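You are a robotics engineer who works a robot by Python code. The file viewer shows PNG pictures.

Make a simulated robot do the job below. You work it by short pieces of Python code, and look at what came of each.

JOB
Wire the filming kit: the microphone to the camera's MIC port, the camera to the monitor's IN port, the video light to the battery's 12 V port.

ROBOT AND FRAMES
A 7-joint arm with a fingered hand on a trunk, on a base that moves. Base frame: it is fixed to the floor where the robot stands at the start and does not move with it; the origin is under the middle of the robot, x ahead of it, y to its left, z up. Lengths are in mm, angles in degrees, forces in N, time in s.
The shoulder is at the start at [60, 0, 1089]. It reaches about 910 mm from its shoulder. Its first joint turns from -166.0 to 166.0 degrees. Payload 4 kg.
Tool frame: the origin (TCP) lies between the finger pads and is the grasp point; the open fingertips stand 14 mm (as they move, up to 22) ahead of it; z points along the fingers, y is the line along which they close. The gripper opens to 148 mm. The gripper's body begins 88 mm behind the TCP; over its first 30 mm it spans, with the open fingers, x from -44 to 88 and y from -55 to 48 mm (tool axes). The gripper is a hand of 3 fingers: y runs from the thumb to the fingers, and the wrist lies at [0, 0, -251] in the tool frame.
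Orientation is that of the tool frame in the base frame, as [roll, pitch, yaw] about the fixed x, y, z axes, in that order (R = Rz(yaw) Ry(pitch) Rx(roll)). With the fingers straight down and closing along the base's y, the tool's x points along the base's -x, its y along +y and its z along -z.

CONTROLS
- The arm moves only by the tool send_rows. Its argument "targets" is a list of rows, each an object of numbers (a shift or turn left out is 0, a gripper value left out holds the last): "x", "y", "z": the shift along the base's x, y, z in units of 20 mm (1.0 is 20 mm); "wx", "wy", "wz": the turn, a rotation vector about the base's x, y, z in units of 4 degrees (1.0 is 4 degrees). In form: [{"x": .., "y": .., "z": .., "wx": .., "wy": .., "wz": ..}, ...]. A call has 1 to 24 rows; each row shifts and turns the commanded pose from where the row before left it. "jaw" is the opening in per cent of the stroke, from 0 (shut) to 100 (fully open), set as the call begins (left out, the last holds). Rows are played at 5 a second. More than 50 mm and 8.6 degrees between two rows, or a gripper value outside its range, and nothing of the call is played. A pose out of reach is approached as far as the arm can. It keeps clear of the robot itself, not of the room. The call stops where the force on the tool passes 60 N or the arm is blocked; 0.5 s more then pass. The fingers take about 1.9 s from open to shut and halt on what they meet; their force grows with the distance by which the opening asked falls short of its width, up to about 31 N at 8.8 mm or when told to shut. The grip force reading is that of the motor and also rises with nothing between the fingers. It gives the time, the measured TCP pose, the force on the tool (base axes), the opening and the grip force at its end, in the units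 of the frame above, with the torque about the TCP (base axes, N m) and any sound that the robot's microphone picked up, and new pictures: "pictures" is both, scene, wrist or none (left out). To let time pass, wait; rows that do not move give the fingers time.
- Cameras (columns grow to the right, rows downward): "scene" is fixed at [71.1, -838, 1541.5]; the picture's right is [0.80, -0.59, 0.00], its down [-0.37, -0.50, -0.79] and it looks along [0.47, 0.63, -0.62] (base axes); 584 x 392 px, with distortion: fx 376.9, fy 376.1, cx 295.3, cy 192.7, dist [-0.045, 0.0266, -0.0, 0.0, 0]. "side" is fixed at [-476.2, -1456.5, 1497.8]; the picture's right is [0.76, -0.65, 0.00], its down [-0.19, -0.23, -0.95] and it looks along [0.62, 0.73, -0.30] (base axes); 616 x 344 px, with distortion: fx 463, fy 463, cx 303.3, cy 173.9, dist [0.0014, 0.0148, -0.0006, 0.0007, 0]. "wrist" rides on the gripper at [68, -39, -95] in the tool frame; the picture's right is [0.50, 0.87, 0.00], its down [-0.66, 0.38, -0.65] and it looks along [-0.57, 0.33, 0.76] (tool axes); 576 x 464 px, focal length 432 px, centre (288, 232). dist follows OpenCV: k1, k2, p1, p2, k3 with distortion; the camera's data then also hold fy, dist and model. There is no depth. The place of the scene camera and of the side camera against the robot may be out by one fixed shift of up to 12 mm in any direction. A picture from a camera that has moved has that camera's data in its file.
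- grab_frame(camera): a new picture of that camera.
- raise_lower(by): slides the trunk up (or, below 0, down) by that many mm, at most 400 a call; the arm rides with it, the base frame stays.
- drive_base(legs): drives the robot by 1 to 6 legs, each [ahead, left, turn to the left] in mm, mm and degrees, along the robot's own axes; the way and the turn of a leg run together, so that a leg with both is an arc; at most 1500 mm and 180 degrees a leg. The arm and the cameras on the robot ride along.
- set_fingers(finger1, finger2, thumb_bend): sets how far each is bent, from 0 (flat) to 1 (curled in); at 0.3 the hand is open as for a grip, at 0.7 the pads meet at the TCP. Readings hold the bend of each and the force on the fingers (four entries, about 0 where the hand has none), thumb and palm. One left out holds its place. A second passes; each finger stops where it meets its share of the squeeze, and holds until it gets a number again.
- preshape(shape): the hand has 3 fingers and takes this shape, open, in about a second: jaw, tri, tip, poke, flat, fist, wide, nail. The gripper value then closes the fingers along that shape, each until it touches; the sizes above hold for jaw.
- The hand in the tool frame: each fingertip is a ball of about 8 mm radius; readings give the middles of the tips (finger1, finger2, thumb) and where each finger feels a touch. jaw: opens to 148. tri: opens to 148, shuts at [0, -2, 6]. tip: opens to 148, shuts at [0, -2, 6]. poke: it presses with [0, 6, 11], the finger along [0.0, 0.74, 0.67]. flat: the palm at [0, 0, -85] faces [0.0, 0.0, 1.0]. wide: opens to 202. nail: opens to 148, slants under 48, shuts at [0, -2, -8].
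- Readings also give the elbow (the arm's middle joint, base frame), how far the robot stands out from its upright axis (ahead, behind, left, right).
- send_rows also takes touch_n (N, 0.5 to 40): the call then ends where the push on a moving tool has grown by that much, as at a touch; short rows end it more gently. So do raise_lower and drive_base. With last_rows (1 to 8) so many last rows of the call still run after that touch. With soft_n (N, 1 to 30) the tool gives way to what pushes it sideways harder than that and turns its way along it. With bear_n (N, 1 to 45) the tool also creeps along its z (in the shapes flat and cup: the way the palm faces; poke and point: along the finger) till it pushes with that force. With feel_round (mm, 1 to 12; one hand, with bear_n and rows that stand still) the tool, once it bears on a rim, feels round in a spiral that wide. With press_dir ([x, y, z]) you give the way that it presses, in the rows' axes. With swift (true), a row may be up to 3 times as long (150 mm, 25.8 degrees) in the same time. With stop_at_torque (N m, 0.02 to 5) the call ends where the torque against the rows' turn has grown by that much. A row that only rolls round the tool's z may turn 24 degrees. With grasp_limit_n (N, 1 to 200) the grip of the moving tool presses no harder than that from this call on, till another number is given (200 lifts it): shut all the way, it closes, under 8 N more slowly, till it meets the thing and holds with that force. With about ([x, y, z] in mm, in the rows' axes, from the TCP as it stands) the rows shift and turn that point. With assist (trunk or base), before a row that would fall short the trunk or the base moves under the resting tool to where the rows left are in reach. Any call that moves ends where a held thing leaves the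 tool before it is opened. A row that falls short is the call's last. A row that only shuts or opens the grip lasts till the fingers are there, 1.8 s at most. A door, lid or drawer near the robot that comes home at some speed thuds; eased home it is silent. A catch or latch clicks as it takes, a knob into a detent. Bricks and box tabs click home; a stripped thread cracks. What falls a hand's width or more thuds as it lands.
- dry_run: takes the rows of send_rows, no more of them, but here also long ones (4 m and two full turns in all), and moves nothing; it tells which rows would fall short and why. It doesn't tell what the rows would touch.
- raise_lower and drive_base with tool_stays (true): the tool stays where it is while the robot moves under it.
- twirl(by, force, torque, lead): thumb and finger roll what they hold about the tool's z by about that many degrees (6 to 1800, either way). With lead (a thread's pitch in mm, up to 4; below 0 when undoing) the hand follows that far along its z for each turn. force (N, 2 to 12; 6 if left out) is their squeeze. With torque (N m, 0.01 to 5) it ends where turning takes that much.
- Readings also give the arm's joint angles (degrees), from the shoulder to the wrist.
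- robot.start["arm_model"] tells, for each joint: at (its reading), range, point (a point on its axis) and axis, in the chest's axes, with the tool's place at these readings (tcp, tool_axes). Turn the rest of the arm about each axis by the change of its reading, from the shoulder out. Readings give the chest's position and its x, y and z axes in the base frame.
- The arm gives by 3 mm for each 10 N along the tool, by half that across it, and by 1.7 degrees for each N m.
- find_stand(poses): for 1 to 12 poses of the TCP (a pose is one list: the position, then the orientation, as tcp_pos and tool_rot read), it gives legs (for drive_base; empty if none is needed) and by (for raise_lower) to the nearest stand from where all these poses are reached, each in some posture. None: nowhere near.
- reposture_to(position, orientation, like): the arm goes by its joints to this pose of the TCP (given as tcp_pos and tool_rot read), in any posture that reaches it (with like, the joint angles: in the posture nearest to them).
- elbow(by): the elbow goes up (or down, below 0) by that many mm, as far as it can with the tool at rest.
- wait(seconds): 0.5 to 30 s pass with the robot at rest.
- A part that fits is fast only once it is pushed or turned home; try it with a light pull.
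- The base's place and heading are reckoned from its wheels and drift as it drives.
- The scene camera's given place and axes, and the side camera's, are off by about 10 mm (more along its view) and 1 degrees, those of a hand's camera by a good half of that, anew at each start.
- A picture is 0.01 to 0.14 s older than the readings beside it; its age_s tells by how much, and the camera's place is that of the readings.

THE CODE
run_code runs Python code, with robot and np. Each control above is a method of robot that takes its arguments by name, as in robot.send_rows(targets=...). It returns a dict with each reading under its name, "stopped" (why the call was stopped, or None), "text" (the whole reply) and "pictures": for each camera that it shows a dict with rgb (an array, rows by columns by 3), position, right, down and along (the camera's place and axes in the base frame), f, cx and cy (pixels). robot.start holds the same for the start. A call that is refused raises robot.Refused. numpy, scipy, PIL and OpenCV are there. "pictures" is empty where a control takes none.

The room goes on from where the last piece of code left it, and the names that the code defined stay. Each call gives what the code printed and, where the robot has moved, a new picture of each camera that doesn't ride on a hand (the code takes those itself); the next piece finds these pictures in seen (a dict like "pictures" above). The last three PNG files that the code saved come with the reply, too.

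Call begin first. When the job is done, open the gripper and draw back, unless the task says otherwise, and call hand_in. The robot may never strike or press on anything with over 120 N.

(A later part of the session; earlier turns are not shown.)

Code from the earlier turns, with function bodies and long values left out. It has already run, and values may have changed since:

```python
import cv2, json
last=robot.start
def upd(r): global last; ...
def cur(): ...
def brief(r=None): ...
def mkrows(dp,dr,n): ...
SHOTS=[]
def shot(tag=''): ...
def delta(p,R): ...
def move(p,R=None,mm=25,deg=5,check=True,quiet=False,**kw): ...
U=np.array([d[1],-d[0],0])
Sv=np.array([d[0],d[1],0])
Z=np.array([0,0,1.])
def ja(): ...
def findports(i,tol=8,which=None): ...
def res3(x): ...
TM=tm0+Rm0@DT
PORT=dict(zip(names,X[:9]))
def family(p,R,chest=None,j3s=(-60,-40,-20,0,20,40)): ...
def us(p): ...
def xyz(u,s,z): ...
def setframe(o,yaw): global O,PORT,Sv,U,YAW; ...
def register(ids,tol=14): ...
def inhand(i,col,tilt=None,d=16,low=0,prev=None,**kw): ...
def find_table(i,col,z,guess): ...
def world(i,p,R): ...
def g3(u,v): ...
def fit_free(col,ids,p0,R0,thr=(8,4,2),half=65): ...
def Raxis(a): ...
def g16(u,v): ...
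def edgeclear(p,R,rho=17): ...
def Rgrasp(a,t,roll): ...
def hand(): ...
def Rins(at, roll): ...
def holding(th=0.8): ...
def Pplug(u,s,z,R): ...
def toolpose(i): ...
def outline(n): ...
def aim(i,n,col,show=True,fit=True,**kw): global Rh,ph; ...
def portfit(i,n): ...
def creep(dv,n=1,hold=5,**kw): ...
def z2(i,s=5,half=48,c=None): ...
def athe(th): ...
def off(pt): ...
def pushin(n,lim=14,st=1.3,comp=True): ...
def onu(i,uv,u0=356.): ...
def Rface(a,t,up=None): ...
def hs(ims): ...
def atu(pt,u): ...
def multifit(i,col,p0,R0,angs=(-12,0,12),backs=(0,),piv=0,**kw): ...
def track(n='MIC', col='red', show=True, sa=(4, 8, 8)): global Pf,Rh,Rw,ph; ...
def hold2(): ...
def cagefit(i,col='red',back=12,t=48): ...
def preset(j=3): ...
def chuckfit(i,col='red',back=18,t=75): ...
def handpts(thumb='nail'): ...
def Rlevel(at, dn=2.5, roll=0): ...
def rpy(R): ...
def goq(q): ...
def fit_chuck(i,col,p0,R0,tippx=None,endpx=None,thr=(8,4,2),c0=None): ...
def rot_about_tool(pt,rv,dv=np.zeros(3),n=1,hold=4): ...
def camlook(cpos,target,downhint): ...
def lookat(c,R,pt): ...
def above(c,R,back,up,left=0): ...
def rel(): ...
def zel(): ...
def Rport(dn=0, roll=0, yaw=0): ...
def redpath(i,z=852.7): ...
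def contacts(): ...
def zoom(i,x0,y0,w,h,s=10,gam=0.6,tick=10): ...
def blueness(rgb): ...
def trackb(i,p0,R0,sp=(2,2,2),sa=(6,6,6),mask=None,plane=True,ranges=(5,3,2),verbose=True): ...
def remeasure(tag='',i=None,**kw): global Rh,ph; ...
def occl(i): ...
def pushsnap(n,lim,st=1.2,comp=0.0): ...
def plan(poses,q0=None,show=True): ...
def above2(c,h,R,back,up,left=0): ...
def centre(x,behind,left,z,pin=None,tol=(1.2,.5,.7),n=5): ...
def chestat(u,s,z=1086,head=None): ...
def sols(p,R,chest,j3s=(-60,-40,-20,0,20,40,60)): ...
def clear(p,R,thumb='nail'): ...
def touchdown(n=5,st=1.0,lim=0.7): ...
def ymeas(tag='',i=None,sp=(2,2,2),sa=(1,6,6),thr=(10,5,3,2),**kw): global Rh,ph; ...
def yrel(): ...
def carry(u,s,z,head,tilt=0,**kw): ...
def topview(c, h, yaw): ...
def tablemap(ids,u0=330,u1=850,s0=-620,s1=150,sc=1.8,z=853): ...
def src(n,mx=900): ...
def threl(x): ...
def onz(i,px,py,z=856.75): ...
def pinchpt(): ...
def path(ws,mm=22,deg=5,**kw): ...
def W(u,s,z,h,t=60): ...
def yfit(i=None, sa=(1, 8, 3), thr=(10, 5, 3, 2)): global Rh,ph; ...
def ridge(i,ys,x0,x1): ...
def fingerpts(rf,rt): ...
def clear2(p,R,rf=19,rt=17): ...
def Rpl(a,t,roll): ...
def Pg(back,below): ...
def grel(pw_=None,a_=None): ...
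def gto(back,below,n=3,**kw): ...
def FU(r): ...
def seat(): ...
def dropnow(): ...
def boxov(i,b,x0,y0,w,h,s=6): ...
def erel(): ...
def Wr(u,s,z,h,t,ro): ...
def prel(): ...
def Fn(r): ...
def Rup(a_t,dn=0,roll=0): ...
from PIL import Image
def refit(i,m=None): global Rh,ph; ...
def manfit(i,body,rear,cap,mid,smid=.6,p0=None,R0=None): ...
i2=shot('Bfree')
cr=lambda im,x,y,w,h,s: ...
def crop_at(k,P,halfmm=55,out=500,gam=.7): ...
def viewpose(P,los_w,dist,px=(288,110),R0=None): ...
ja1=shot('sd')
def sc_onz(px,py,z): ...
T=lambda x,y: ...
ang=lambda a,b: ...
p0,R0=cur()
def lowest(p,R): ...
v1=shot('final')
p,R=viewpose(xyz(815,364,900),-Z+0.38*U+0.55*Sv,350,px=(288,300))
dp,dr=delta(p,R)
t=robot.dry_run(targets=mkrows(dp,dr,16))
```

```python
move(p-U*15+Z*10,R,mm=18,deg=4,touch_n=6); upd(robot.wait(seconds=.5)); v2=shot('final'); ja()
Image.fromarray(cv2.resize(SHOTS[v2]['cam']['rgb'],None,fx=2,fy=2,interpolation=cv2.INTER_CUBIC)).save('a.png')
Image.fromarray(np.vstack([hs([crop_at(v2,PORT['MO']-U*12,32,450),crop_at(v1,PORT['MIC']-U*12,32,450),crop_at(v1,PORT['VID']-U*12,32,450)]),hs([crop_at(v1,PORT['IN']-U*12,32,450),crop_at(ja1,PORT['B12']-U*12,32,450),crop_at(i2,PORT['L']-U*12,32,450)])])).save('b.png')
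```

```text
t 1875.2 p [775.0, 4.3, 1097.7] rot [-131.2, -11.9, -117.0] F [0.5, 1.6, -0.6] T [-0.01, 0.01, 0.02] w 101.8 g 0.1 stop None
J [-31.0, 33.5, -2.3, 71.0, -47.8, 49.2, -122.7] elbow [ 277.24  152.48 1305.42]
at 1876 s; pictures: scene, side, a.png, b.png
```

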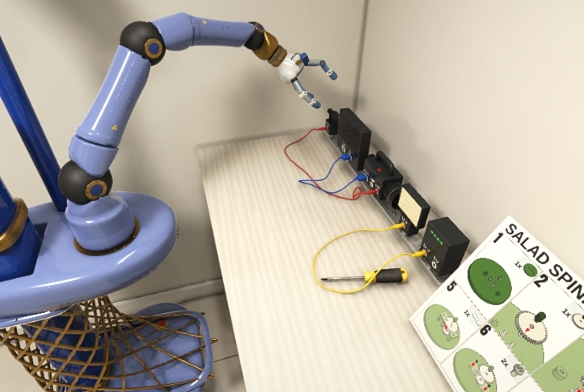

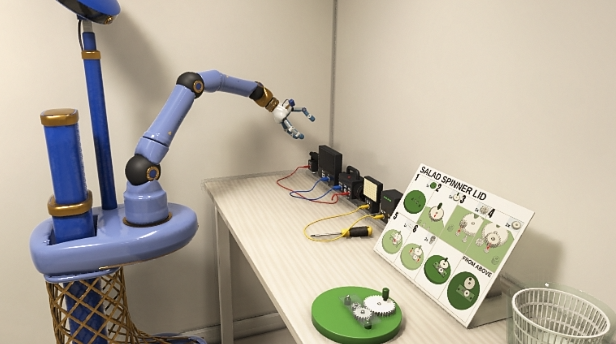

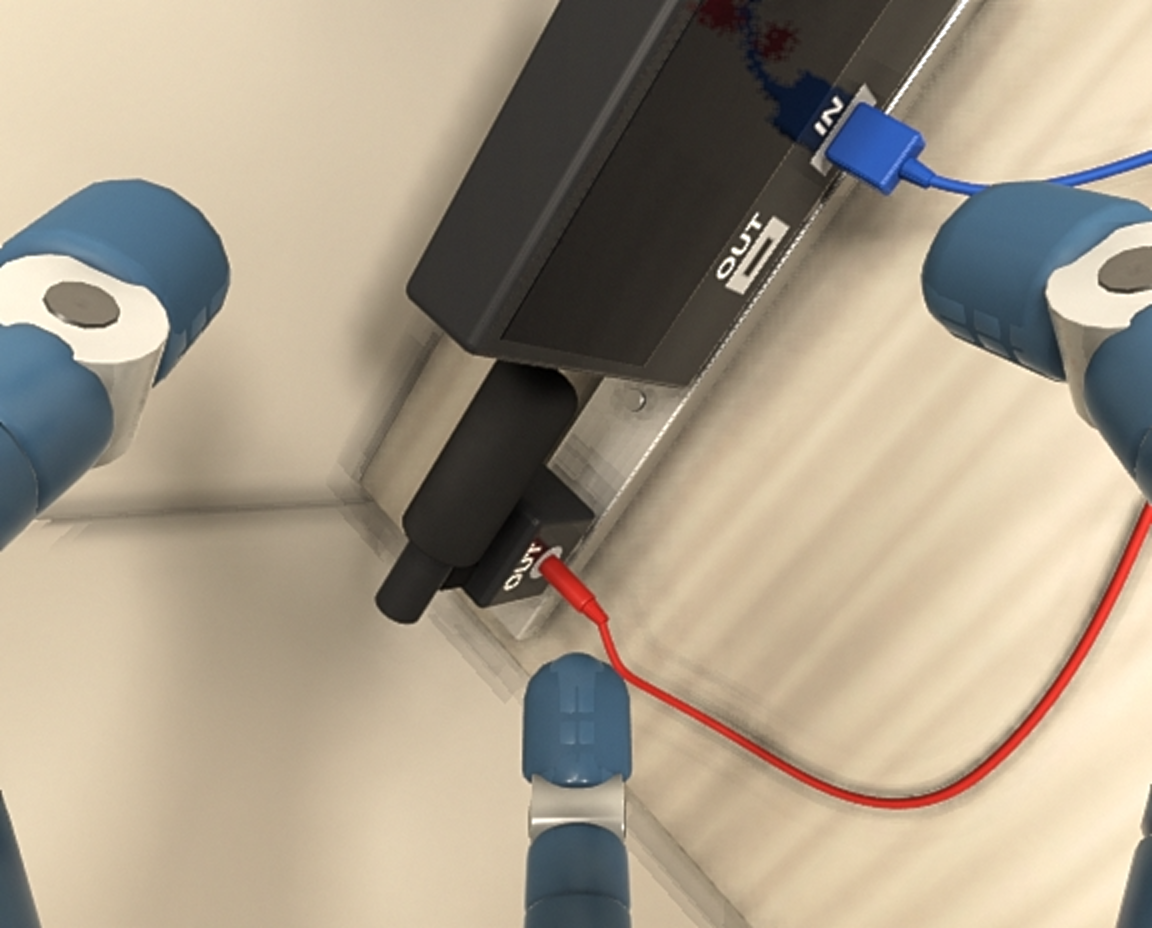

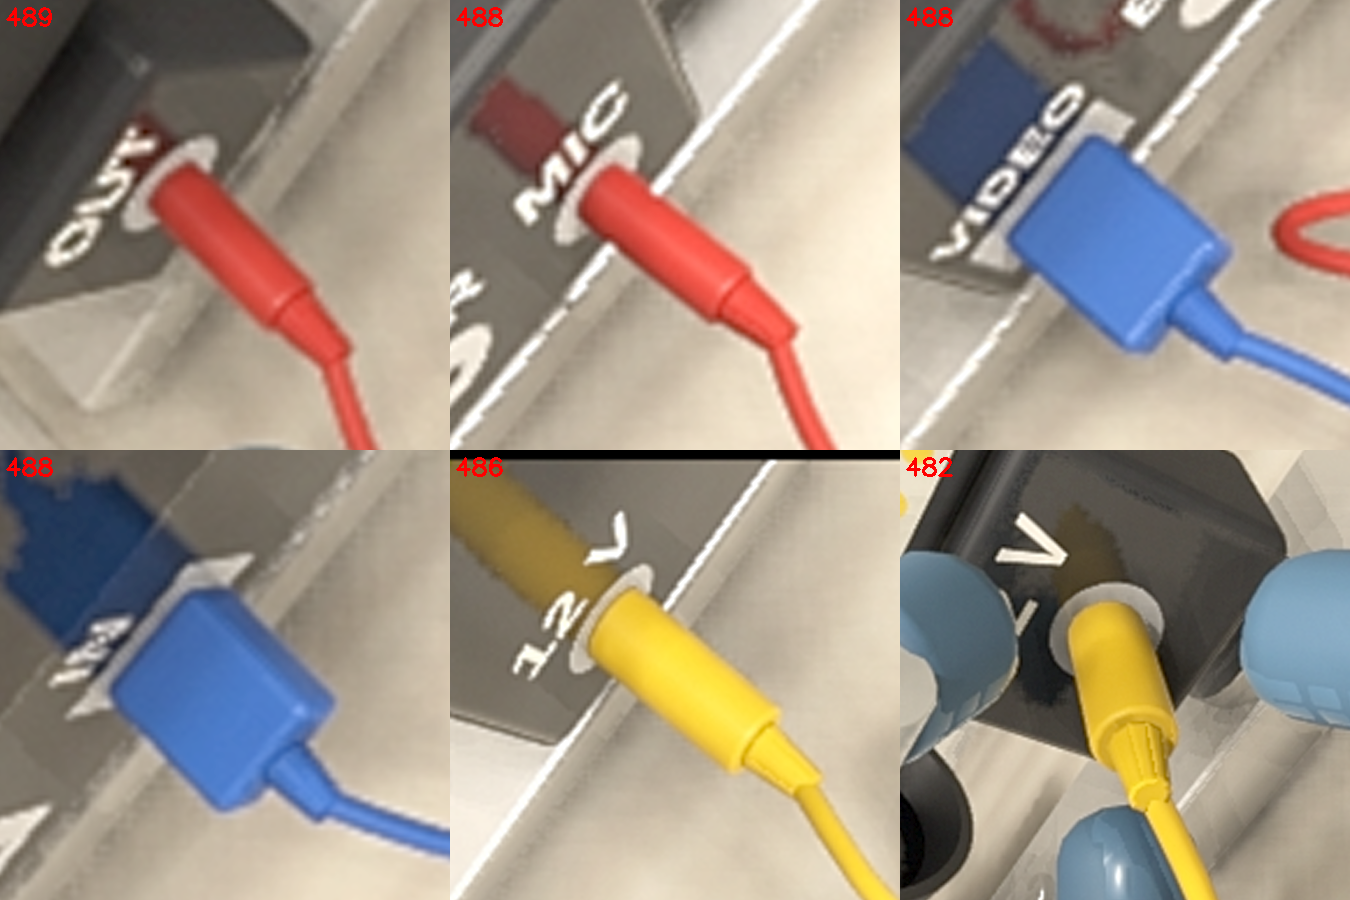

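```python
p0,R0=cur()
move(xyz(560,110,1150),R0,mm=20)
upd(robot.send_rows(targets=[{}]*3,jaw=100)); r=upd(robot.wait(seconds=3)); brief(); hand(); print([l for l in r['text'].split('\n') if 'heard' in l])
a=robot.grab_frame(camera='scene')['pictures']['scene']['rgb']
Image.fromarray(cr(a,260,85,240,235,5)).save('a.png')
```

```text
t 1878.6 p [562.1, -71.2, 1151.4] rot [-130.7, -11.5, -117.4] F [-0.7, 0.6, -0.5] T [0.03, 0.01, -0.04] w 101.8 g 0.1 stop None
t 1883.1 p [562.1, -71.3, 1151.5] rot [-130.8, -11.5, -117.4] F [-0.7, 1.0, -0.5] T [-0.02, 0.02, -0.03] w 146.7 g 0.1 stop None
tips [[72.6, 41.2, 5.2], [-71.9, 40.6, 6.3], [0.0, -82.3, 6.4]] ff [0.0, 0.1, 0.0, 0.0, 0.0, 0.1] touch None
[]
at 1883 s; pictures: scene, side, a.png
```

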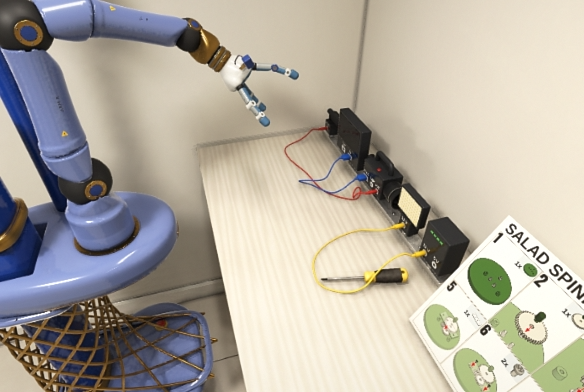

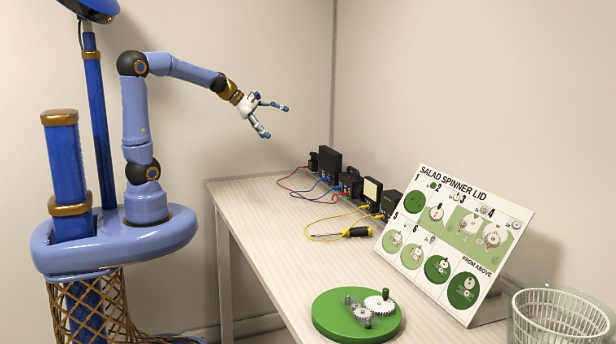

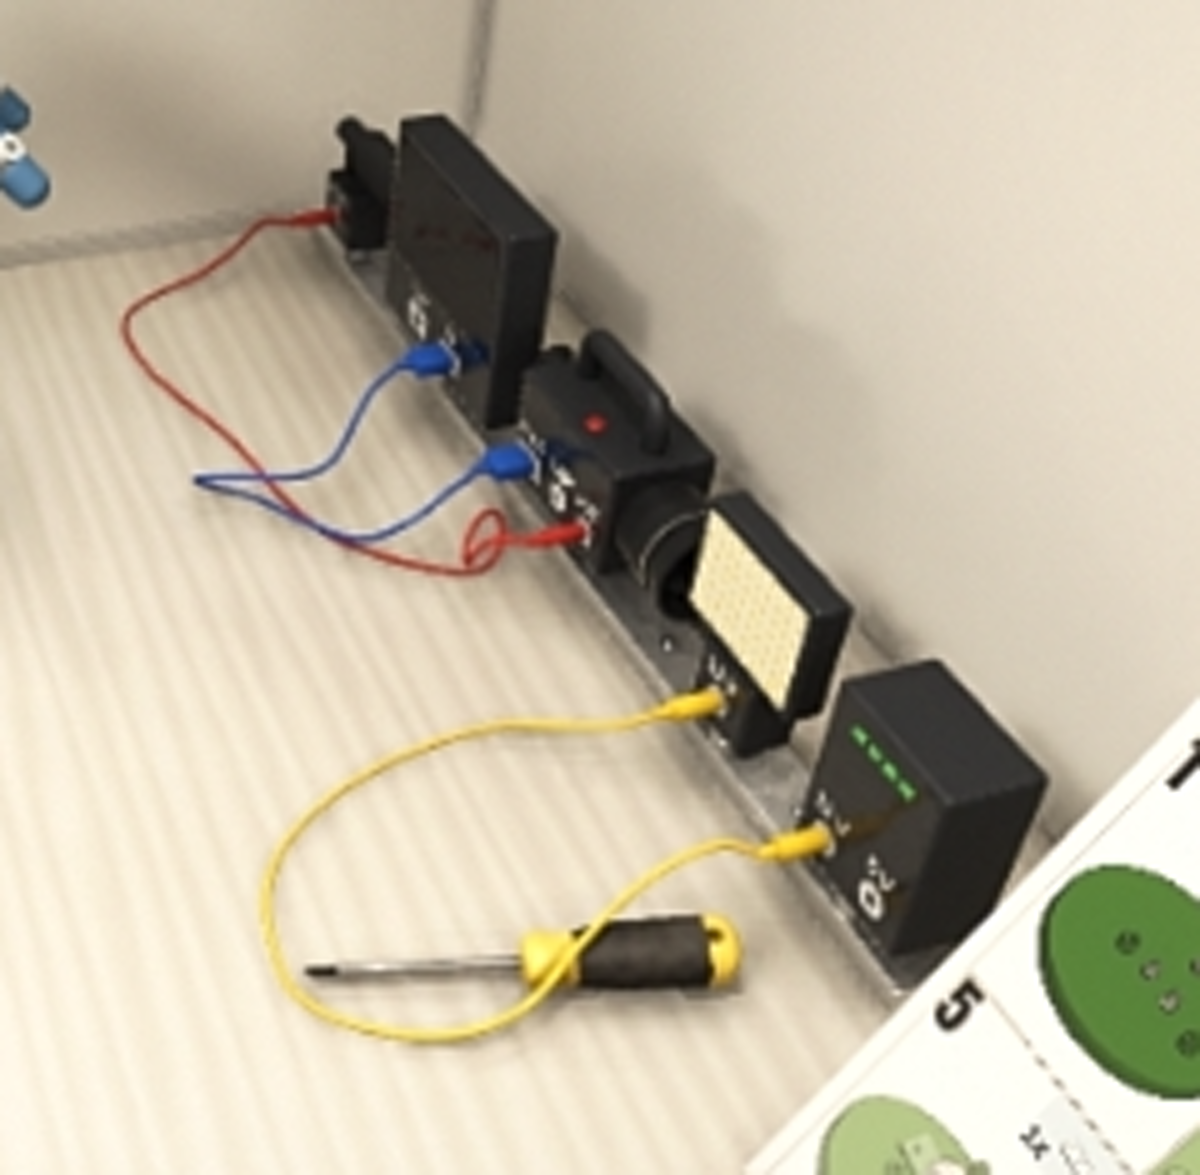

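Request:
hand_in()

```text
Handed in.
```

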